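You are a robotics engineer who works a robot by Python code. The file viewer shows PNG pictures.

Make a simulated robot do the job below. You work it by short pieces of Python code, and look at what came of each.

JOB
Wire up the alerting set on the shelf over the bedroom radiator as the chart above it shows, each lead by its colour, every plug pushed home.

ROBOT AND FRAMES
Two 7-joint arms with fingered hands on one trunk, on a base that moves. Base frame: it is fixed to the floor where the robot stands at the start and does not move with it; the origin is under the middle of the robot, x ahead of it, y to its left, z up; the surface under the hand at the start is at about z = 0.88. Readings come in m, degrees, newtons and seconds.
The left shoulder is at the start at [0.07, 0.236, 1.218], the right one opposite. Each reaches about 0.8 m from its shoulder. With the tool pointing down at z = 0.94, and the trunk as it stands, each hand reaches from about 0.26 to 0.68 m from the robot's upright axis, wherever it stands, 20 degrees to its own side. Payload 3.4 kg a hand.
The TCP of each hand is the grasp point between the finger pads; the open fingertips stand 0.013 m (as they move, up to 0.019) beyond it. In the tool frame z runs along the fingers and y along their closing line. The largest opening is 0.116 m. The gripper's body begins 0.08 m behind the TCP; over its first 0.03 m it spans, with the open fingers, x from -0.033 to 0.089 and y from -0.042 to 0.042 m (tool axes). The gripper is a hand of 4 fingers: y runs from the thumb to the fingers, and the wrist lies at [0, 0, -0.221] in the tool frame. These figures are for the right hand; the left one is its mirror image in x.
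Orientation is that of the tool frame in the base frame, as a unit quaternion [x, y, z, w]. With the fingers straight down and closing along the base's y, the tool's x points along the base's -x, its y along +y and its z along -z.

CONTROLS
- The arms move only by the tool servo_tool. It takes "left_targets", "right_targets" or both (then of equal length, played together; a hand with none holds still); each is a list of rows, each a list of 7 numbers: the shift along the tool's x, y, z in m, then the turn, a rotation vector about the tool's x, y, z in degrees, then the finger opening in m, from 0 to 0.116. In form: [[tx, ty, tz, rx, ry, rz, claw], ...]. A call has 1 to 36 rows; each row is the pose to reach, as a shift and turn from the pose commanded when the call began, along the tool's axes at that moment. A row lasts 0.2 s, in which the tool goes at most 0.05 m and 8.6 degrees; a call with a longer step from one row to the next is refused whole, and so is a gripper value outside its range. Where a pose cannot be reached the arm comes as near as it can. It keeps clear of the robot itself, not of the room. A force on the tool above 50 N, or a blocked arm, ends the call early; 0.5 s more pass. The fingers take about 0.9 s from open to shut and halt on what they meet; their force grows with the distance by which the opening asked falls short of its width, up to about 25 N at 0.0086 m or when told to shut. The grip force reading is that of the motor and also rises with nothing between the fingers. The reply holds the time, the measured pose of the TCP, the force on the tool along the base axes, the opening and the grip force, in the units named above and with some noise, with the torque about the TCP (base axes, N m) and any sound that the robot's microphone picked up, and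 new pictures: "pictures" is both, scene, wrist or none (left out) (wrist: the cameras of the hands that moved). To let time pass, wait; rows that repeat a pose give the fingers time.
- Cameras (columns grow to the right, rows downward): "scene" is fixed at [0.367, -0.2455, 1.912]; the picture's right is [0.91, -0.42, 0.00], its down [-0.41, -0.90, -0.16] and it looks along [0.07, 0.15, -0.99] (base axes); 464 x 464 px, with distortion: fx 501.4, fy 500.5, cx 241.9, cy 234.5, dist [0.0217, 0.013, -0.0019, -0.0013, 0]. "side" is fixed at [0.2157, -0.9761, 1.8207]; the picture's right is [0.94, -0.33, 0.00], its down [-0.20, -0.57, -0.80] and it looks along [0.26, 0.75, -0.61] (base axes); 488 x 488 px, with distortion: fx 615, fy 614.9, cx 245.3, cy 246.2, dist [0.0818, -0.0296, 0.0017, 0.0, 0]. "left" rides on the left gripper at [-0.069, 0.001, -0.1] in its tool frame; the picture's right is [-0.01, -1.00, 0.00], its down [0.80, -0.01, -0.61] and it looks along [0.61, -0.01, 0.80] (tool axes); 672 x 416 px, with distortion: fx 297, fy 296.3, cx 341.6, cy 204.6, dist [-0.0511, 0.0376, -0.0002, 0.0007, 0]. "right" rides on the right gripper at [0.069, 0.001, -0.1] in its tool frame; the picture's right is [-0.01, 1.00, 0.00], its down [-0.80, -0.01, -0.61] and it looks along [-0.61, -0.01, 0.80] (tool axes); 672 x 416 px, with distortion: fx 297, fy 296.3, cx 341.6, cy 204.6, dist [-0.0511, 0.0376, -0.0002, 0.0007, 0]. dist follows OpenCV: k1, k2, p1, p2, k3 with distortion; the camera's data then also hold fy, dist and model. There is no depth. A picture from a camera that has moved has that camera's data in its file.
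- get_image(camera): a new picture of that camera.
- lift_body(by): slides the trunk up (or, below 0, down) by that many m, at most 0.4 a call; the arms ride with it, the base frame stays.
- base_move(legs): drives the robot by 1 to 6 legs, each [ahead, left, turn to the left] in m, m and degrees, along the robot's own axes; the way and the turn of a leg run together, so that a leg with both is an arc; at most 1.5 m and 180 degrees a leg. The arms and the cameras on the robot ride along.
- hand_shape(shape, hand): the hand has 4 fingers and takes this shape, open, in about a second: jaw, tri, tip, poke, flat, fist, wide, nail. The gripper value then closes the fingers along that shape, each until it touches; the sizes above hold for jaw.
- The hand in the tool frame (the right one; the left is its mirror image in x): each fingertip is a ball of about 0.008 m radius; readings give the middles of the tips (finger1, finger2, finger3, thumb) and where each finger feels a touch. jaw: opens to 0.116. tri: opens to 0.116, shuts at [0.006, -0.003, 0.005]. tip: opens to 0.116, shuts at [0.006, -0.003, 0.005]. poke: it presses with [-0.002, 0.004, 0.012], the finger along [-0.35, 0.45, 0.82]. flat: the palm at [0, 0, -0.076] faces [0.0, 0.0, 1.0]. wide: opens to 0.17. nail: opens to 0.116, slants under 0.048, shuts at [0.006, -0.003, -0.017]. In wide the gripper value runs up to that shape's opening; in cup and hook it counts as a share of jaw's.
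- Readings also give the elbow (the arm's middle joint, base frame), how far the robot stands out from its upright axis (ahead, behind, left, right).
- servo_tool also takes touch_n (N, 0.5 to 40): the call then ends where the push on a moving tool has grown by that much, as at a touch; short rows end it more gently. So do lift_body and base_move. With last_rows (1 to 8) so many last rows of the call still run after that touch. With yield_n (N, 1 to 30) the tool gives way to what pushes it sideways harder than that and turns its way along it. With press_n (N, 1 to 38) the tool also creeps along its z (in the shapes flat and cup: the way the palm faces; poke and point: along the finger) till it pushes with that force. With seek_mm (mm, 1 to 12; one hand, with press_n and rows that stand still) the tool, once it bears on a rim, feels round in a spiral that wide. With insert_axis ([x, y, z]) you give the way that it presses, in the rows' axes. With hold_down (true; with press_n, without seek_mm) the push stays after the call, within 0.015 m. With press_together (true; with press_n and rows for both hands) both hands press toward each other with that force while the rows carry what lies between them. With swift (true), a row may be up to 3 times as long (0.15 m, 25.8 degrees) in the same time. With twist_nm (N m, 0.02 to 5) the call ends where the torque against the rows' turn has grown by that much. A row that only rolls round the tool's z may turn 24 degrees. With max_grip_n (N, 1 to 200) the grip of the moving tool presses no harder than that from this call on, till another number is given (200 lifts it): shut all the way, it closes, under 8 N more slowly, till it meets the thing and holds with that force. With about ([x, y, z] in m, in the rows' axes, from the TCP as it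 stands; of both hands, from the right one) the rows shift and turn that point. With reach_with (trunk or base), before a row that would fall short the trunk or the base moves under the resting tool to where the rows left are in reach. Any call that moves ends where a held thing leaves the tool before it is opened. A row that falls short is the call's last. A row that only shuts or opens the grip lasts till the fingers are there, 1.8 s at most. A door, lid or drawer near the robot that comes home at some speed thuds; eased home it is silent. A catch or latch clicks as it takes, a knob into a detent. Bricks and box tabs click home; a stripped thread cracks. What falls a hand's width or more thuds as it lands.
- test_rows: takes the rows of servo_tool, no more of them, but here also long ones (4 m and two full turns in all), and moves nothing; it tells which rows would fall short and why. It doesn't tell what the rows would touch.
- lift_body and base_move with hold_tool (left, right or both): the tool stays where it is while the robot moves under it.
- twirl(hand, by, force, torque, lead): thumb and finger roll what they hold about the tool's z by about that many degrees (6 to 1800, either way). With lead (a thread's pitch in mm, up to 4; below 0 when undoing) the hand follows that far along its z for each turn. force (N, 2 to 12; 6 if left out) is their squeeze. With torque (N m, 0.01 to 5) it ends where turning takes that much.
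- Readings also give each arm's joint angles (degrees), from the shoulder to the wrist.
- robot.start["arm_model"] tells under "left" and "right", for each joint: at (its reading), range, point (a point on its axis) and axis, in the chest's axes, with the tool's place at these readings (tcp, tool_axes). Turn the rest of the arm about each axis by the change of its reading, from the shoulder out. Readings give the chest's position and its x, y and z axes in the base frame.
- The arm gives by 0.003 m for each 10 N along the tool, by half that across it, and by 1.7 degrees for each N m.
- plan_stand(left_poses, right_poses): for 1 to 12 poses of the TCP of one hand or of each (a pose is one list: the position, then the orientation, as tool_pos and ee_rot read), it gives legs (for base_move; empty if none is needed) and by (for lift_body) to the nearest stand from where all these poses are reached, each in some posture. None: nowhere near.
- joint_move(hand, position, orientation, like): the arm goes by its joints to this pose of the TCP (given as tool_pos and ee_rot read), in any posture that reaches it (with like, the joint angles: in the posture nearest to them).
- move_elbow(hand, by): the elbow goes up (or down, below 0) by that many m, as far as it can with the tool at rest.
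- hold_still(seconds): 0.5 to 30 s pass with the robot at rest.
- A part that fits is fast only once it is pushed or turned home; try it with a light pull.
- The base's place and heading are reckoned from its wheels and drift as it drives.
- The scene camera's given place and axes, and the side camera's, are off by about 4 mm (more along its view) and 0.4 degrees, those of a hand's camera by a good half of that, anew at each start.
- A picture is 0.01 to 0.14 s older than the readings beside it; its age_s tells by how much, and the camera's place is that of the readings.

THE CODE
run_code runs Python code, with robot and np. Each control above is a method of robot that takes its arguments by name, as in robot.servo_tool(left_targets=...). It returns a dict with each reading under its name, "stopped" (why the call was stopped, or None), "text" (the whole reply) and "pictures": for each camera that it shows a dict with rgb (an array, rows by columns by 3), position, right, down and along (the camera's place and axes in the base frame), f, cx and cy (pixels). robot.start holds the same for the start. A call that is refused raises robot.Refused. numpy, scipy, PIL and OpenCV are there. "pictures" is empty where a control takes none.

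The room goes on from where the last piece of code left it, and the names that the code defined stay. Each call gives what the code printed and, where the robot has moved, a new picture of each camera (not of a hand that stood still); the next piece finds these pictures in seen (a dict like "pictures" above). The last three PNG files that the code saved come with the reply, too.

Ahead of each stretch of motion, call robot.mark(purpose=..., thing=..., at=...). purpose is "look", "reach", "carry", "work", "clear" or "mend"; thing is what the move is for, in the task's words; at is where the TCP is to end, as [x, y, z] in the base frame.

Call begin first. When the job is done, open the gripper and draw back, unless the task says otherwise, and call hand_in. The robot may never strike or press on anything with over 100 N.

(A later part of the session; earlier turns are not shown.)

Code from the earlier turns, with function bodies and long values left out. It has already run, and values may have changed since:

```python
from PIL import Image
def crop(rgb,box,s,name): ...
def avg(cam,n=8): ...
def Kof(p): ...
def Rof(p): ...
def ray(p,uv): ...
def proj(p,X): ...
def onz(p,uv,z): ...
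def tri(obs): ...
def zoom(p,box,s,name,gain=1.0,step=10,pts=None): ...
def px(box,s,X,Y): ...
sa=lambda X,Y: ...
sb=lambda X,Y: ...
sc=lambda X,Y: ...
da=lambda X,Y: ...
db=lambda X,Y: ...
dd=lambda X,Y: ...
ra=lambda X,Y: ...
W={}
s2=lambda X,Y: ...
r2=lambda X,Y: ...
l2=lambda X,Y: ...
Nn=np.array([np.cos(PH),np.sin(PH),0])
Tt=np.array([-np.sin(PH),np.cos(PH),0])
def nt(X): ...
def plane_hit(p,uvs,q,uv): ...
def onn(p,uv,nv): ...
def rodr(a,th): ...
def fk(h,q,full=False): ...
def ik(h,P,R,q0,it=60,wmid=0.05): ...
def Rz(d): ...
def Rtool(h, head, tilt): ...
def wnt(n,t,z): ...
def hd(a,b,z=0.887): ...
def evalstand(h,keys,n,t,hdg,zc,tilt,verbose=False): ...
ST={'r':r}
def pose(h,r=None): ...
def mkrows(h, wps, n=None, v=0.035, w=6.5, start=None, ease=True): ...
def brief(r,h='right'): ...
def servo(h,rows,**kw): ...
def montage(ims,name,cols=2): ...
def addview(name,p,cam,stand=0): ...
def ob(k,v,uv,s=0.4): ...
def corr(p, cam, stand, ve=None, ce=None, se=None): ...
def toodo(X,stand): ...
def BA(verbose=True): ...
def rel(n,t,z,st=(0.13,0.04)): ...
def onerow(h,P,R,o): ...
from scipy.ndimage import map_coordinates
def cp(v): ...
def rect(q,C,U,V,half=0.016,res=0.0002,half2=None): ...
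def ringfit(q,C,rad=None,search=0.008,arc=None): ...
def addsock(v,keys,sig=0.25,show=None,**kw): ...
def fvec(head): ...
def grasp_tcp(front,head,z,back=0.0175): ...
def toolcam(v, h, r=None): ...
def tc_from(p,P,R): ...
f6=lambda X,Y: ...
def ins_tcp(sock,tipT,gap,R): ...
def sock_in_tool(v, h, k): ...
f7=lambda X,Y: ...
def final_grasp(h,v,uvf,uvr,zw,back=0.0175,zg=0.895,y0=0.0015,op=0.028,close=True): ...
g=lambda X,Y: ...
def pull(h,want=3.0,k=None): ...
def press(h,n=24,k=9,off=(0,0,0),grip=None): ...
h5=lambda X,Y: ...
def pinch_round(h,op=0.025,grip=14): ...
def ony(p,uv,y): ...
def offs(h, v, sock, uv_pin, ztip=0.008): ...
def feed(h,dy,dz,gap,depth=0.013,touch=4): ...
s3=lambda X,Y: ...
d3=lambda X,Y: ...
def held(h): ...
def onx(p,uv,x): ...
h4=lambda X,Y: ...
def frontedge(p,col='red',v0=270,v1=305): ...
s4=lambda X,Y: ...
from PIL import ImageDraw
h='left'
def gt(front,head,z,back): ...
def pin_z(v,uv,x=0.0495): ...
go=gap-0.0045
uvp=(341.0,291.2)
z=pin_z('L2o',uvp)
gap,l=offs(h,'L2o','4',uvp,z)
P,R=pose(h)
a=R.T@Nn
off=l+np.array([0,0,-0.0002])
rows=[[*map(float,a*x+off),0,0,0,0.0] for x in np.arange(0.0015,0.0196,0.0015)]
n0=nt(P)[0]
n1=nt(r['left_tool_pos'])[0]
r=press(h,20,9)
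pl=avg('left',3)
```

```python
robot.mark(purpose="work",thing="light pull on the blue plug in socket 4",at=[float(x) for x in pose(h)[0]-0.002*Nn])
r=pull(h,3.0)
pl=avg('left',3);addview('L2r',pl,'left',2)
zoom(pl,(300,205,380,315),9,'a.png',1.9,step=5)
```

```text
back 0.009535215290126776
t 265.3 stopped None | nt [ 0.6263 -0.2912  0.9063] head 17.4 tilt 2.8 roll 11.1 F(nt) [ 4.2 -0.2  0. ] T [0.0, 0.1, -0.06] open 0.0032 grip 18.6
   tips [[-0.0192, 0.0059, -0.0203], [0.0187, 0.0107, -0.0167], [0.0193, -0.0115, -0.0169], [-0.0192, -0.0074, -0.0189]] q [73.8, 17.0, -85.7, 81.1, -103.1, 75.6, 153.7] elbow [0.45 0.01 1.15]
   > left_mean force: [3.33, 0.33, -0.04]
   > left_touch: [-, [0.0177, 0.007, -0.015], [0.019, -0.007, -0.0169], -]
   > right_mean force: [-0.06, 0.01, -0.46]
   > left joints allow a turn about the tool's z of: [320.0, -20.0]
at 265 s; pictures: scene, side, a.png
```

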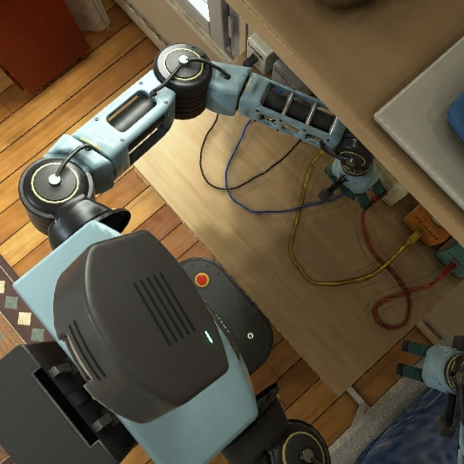

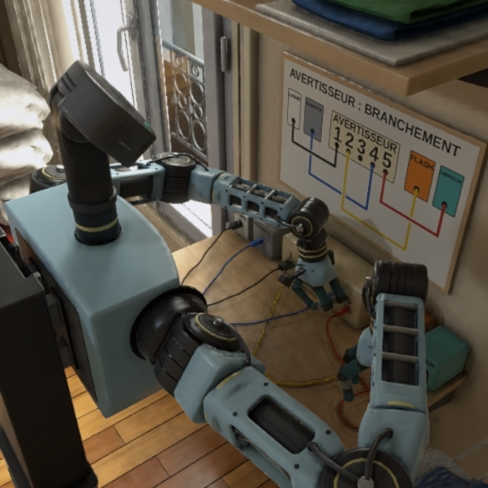

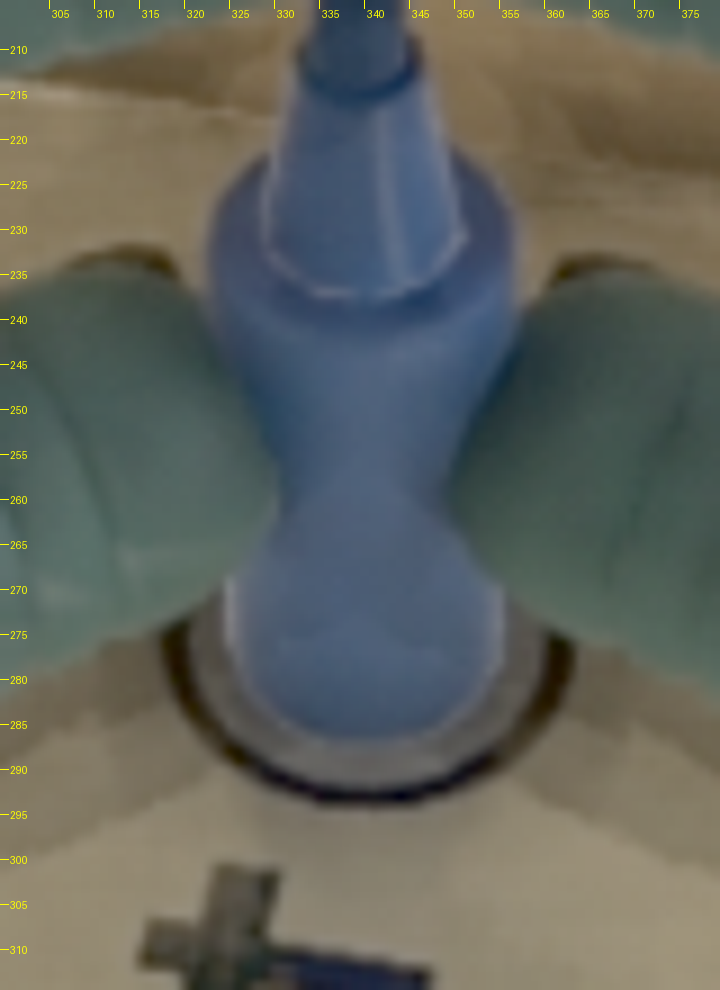

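```python
P,R=pose(h)
Pe=wnt(0.47,-0.17,1.02);Re=Rtool(h,16.8,0)
P1=P+R@np.array([-0.003,0,-0.014]);P2=P+R@np.array([-0.016,0,-0.036])
ST['left_open']=0.022
rows=mkrows(h,[(P1,R,0.022),(P2,R,0.024),(Pe,Re,0.07)],v=0.024)
for a in rows:
    if a[6]<0.026:a[6]=0.022
rows=[[0,0,0,0,0,0,0.022]]*2+rows
print(np.array(rows).round(3))
t=robot.test_rows(left_targets=rows);print(t['text'][:200])
assert 'every row is in reach' in t['text']
robot.mark(purpose="clear",thing="blue plug in socket 4",at=[float(x) for x in Pe])
r=servo(h,rows)
ps=avg('scene',12);pd_=avg('side',12);pl=avg('left',8);pr=avg('right',8)
zoom(ps,(170,30,464,340),3.3,'a.png',1.3,step=20)
zoom(pd_,(180,50,488,440),2.8,'b.png',1.3,step=20)
zoom(pl,(0,0,672,416),2,'c.png',1.5,step=50)
```

```text
[[ 0.     0.     0.     0.     0.     0.     0.022]
 [ 0.     0.     0.     0.     0.     0.     0.022]
 [-0.003  0.    -0.014  0.     0.     0.     0.022]
 [-0.01   0.    -0.028  0.     0.     0.     0.022]
 [-0.02  -0.001 -0.04   0.363 -0.094  0.01   0.022]
 [-0.031 -0.003 -0.052  1.418 -0.369  0.039  0.027]
 [-0.043 -0.008 -0.066  2.572 -0.669  0.071  0.03 ]
 [-0.057 -0.014 -0.08   3.797 -0.987  0.105  0.034]
 [-0.071 -0.023 -0.094  5.048 -1.312  0.139  0.038]
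 [-0.085 -0.034 -0.106  6.274 -1.631  0.173  0.044]
 [-0.1   -0.046 -0.117  7.428 -1.931  0.205  0.049]
 [-0.113 -0.059 -0.126  8.482 -2.205  0.234  0.054]
 [-0.126 -0.072 -0.133  9.43  -2.452  0.26   0.06 ]
 [-0.138 -0.084 -0.138 10.29  -2.675  0.284  0.065]
 [-0.149 -0.097 -0.143 11.1   -2.886  0.306  0.07 ]]
every row is in reach
left fingertips at the last pose, as now bent (base frame): [[0.479, -0.038, 1.04], [0.517, -0.032, 1.037], [0.511, -0.011, 1.037], [0.475, -0.025, 1.039]]
t 270.0 stopped None | nt [ 0.4682 -0.168   1.0192] head 16.6 tilt -0.2 roll 0.3 F(nt) [0.  0.5 0.3] T [0.02, 0.02, 0.0] open 0.07 grip 0.1
   tips [[-0.0186, 0.043, 0.0028], [0.0186, 0.043, 0.0031], [0.0193, -0.0434, 0.0037], [-0.0189, -0.0425, 0.0032]] q [59.5, 36.5, -56.7, 128.8, -101.4, 115.0, 172.4] elbow [0.4  0.1  1.12]
   > left joints allow a turn about the tool's z of: [340.0, 0.0]
at 270 s; pictures: scene, left, side, a.png, b.png, c.png
```

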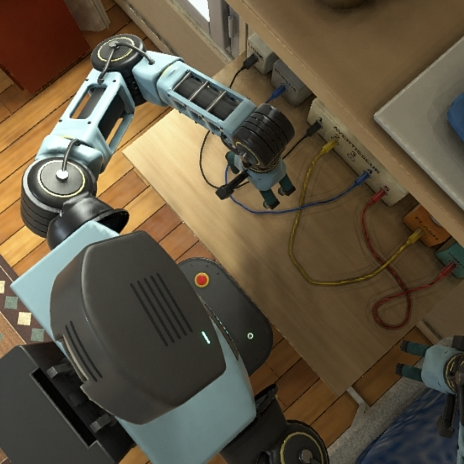

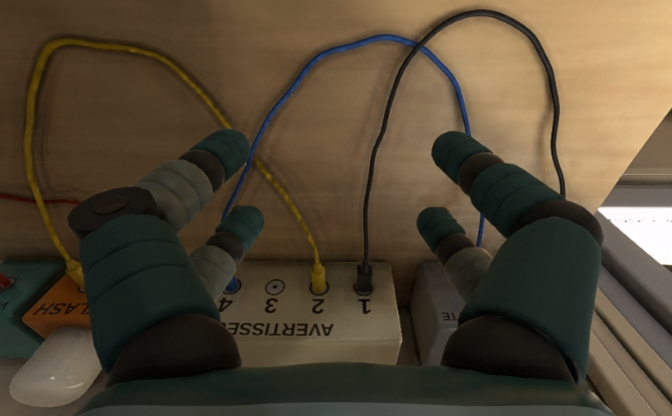

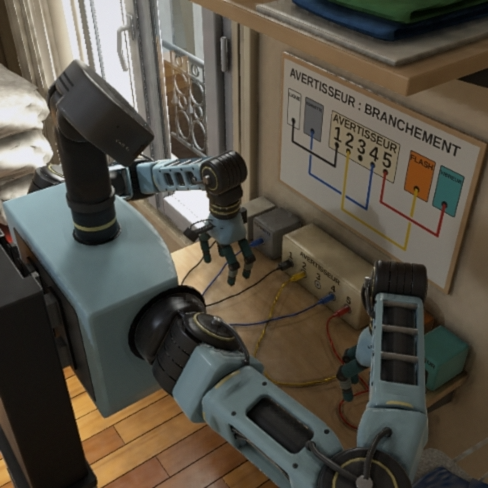

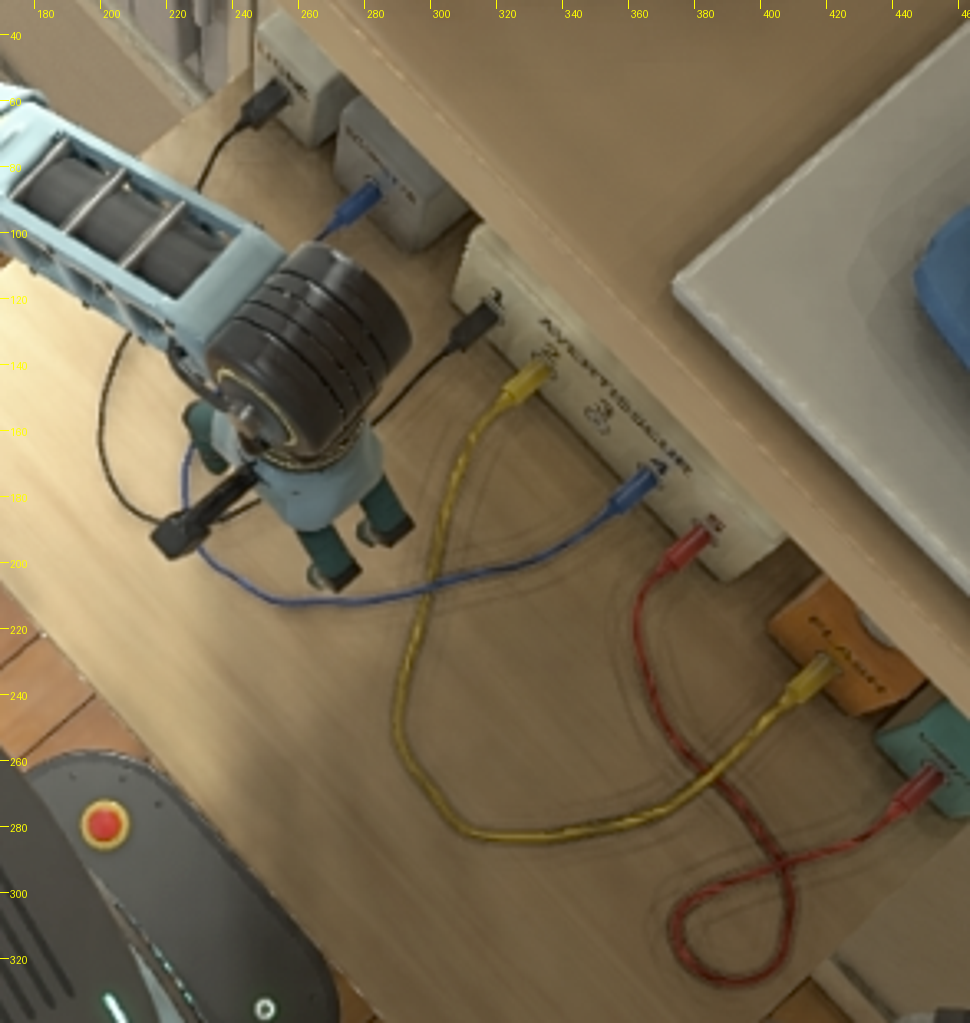

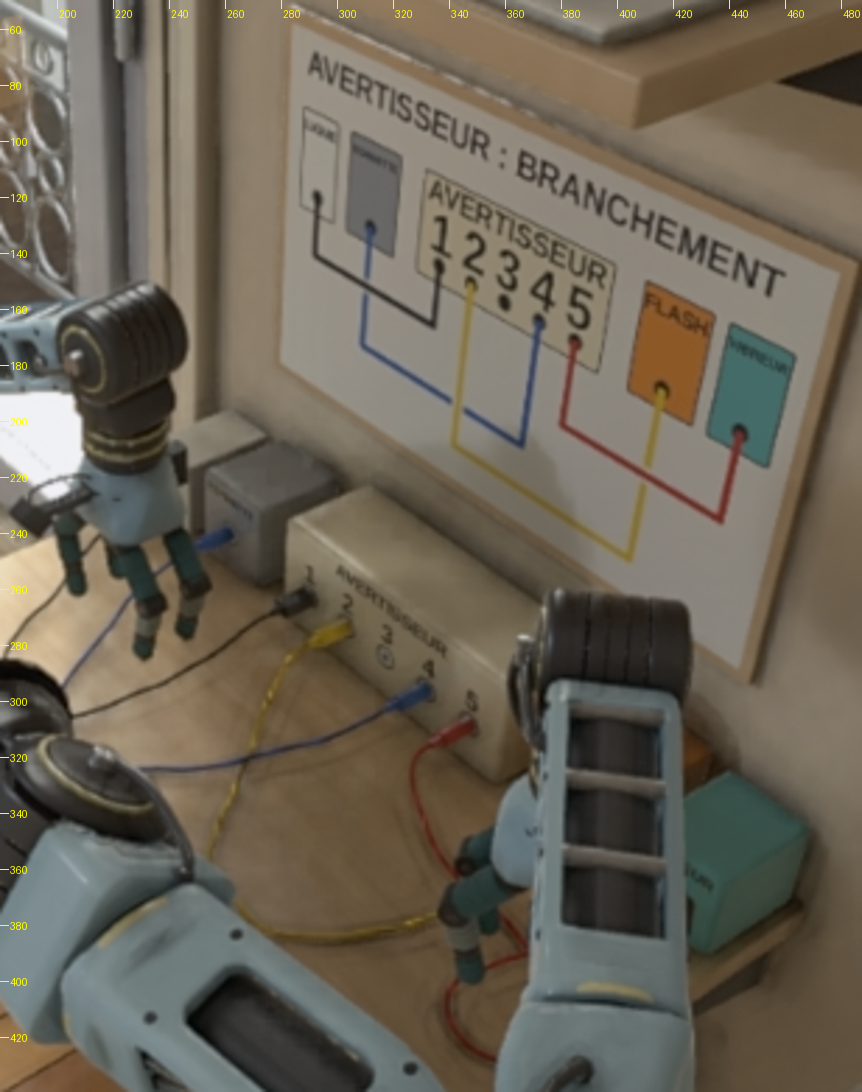

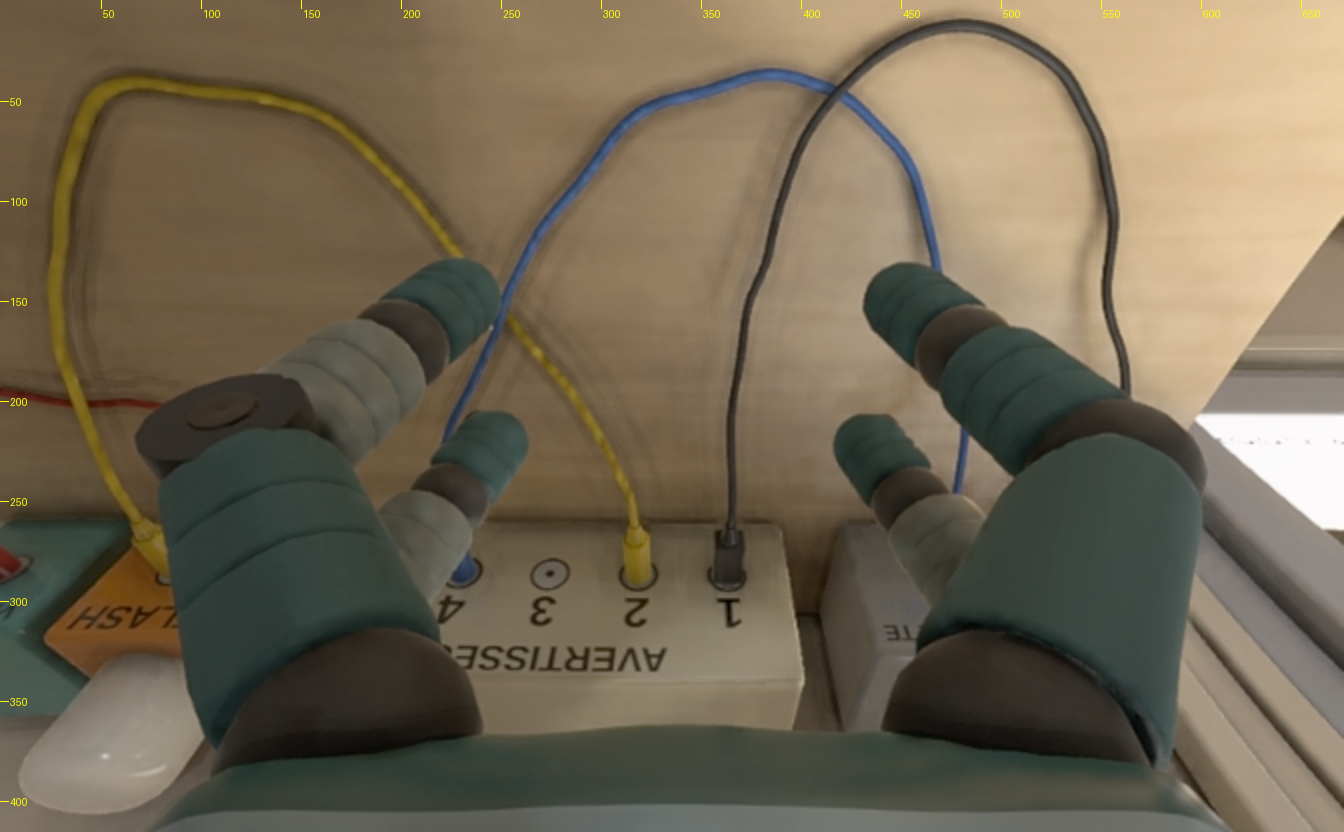

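```python
ps=avg('scene',24);qs=corr(ps,'scene',0)
ims=[]
for k in ['LIGNE','SON','1','2','4','5','FLASH','VIB']:
    c=W[k]-0.015*Nn
    g=np.linspace(-0.035,0.035,280)
    X=c[None,None,:]-g[None,:,None]*Tt-g[:,None,None]*Nn
    uv=proj(qs,X.reshape(-1,3))
    im=np.stack([map_coordinates(ps['rgb'][...,i].astype(float),[uv[:,1],uv[:,0]],order=3,mode='nearest').reshape(280,280) for i in range(3)],2)
    im=Image.fromarray(np.clip(255*(np.clip(im,0,255)/255)**(1/1.4),0,255).astype(np.uint8));d=ImageDraw.Draw(im)
    for off in (0.0,0.030):
        y=140+(off-0.015)/0.00025;d.line([(60,y),(90,y)],fill=(255,0,255));d.line([(190,y),(220,y)],fill=(255,0,255))
    d.text((4,4),k,fill=(255,255,255));ims.append(im)
montage(ims,'a.png',4)
s0=robot.start['pictures']
montage([Image.fromarray(s0['scene']['rgb']).resize((600,600)),Image.fromarray(ps['rgb']).resize((600,600)),Image.fromarray(s0['side']['rgb']).resize((600,600)),Image.fromarray(pd_['rgb']).resize((600,600))],'b.png',2)
zoom(pr,(230,220,480,400),4.5,'c.png',1.5,step=0)
```

```text
at 270 s; pictures: a.png, b.png, c.png
```

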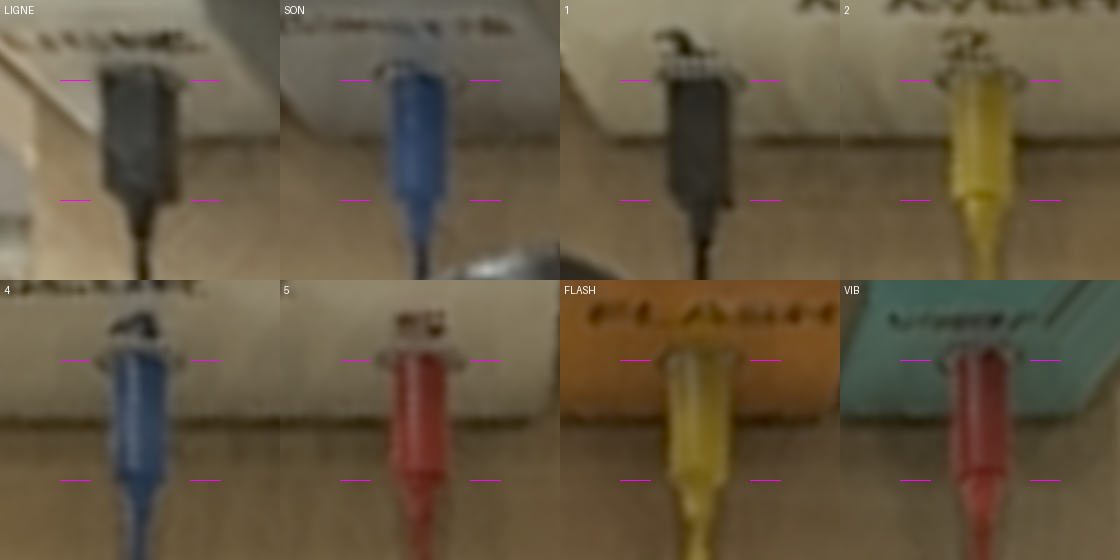

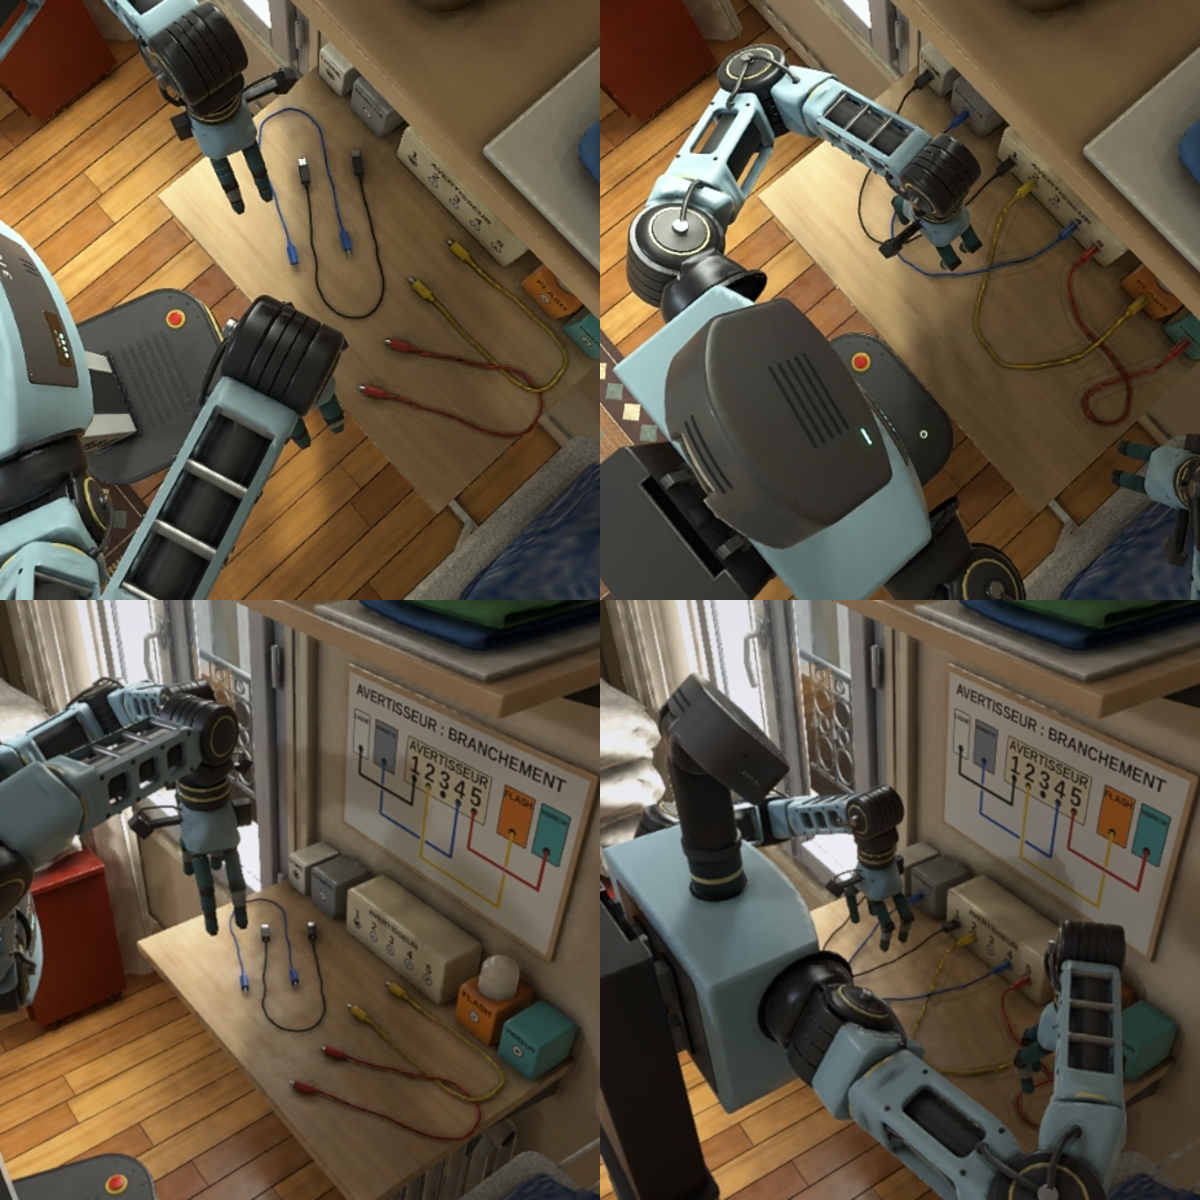

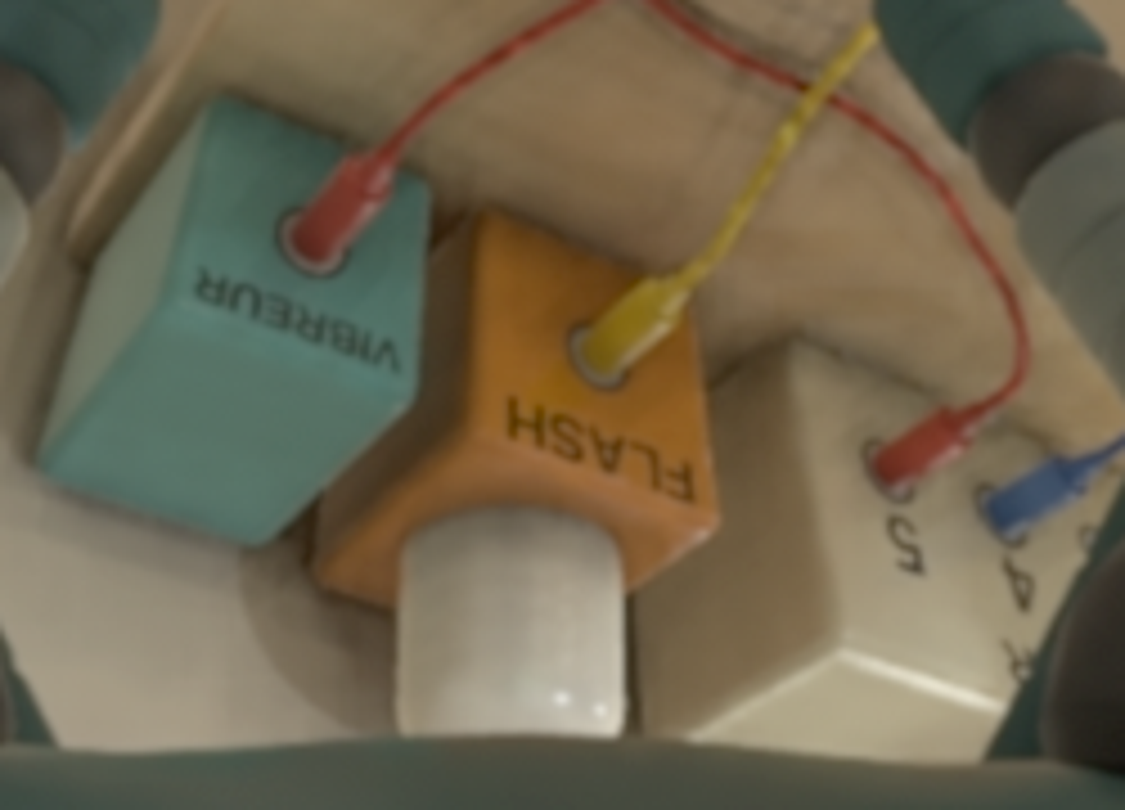

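Request:
hand_in()

```text
Handed in.
```

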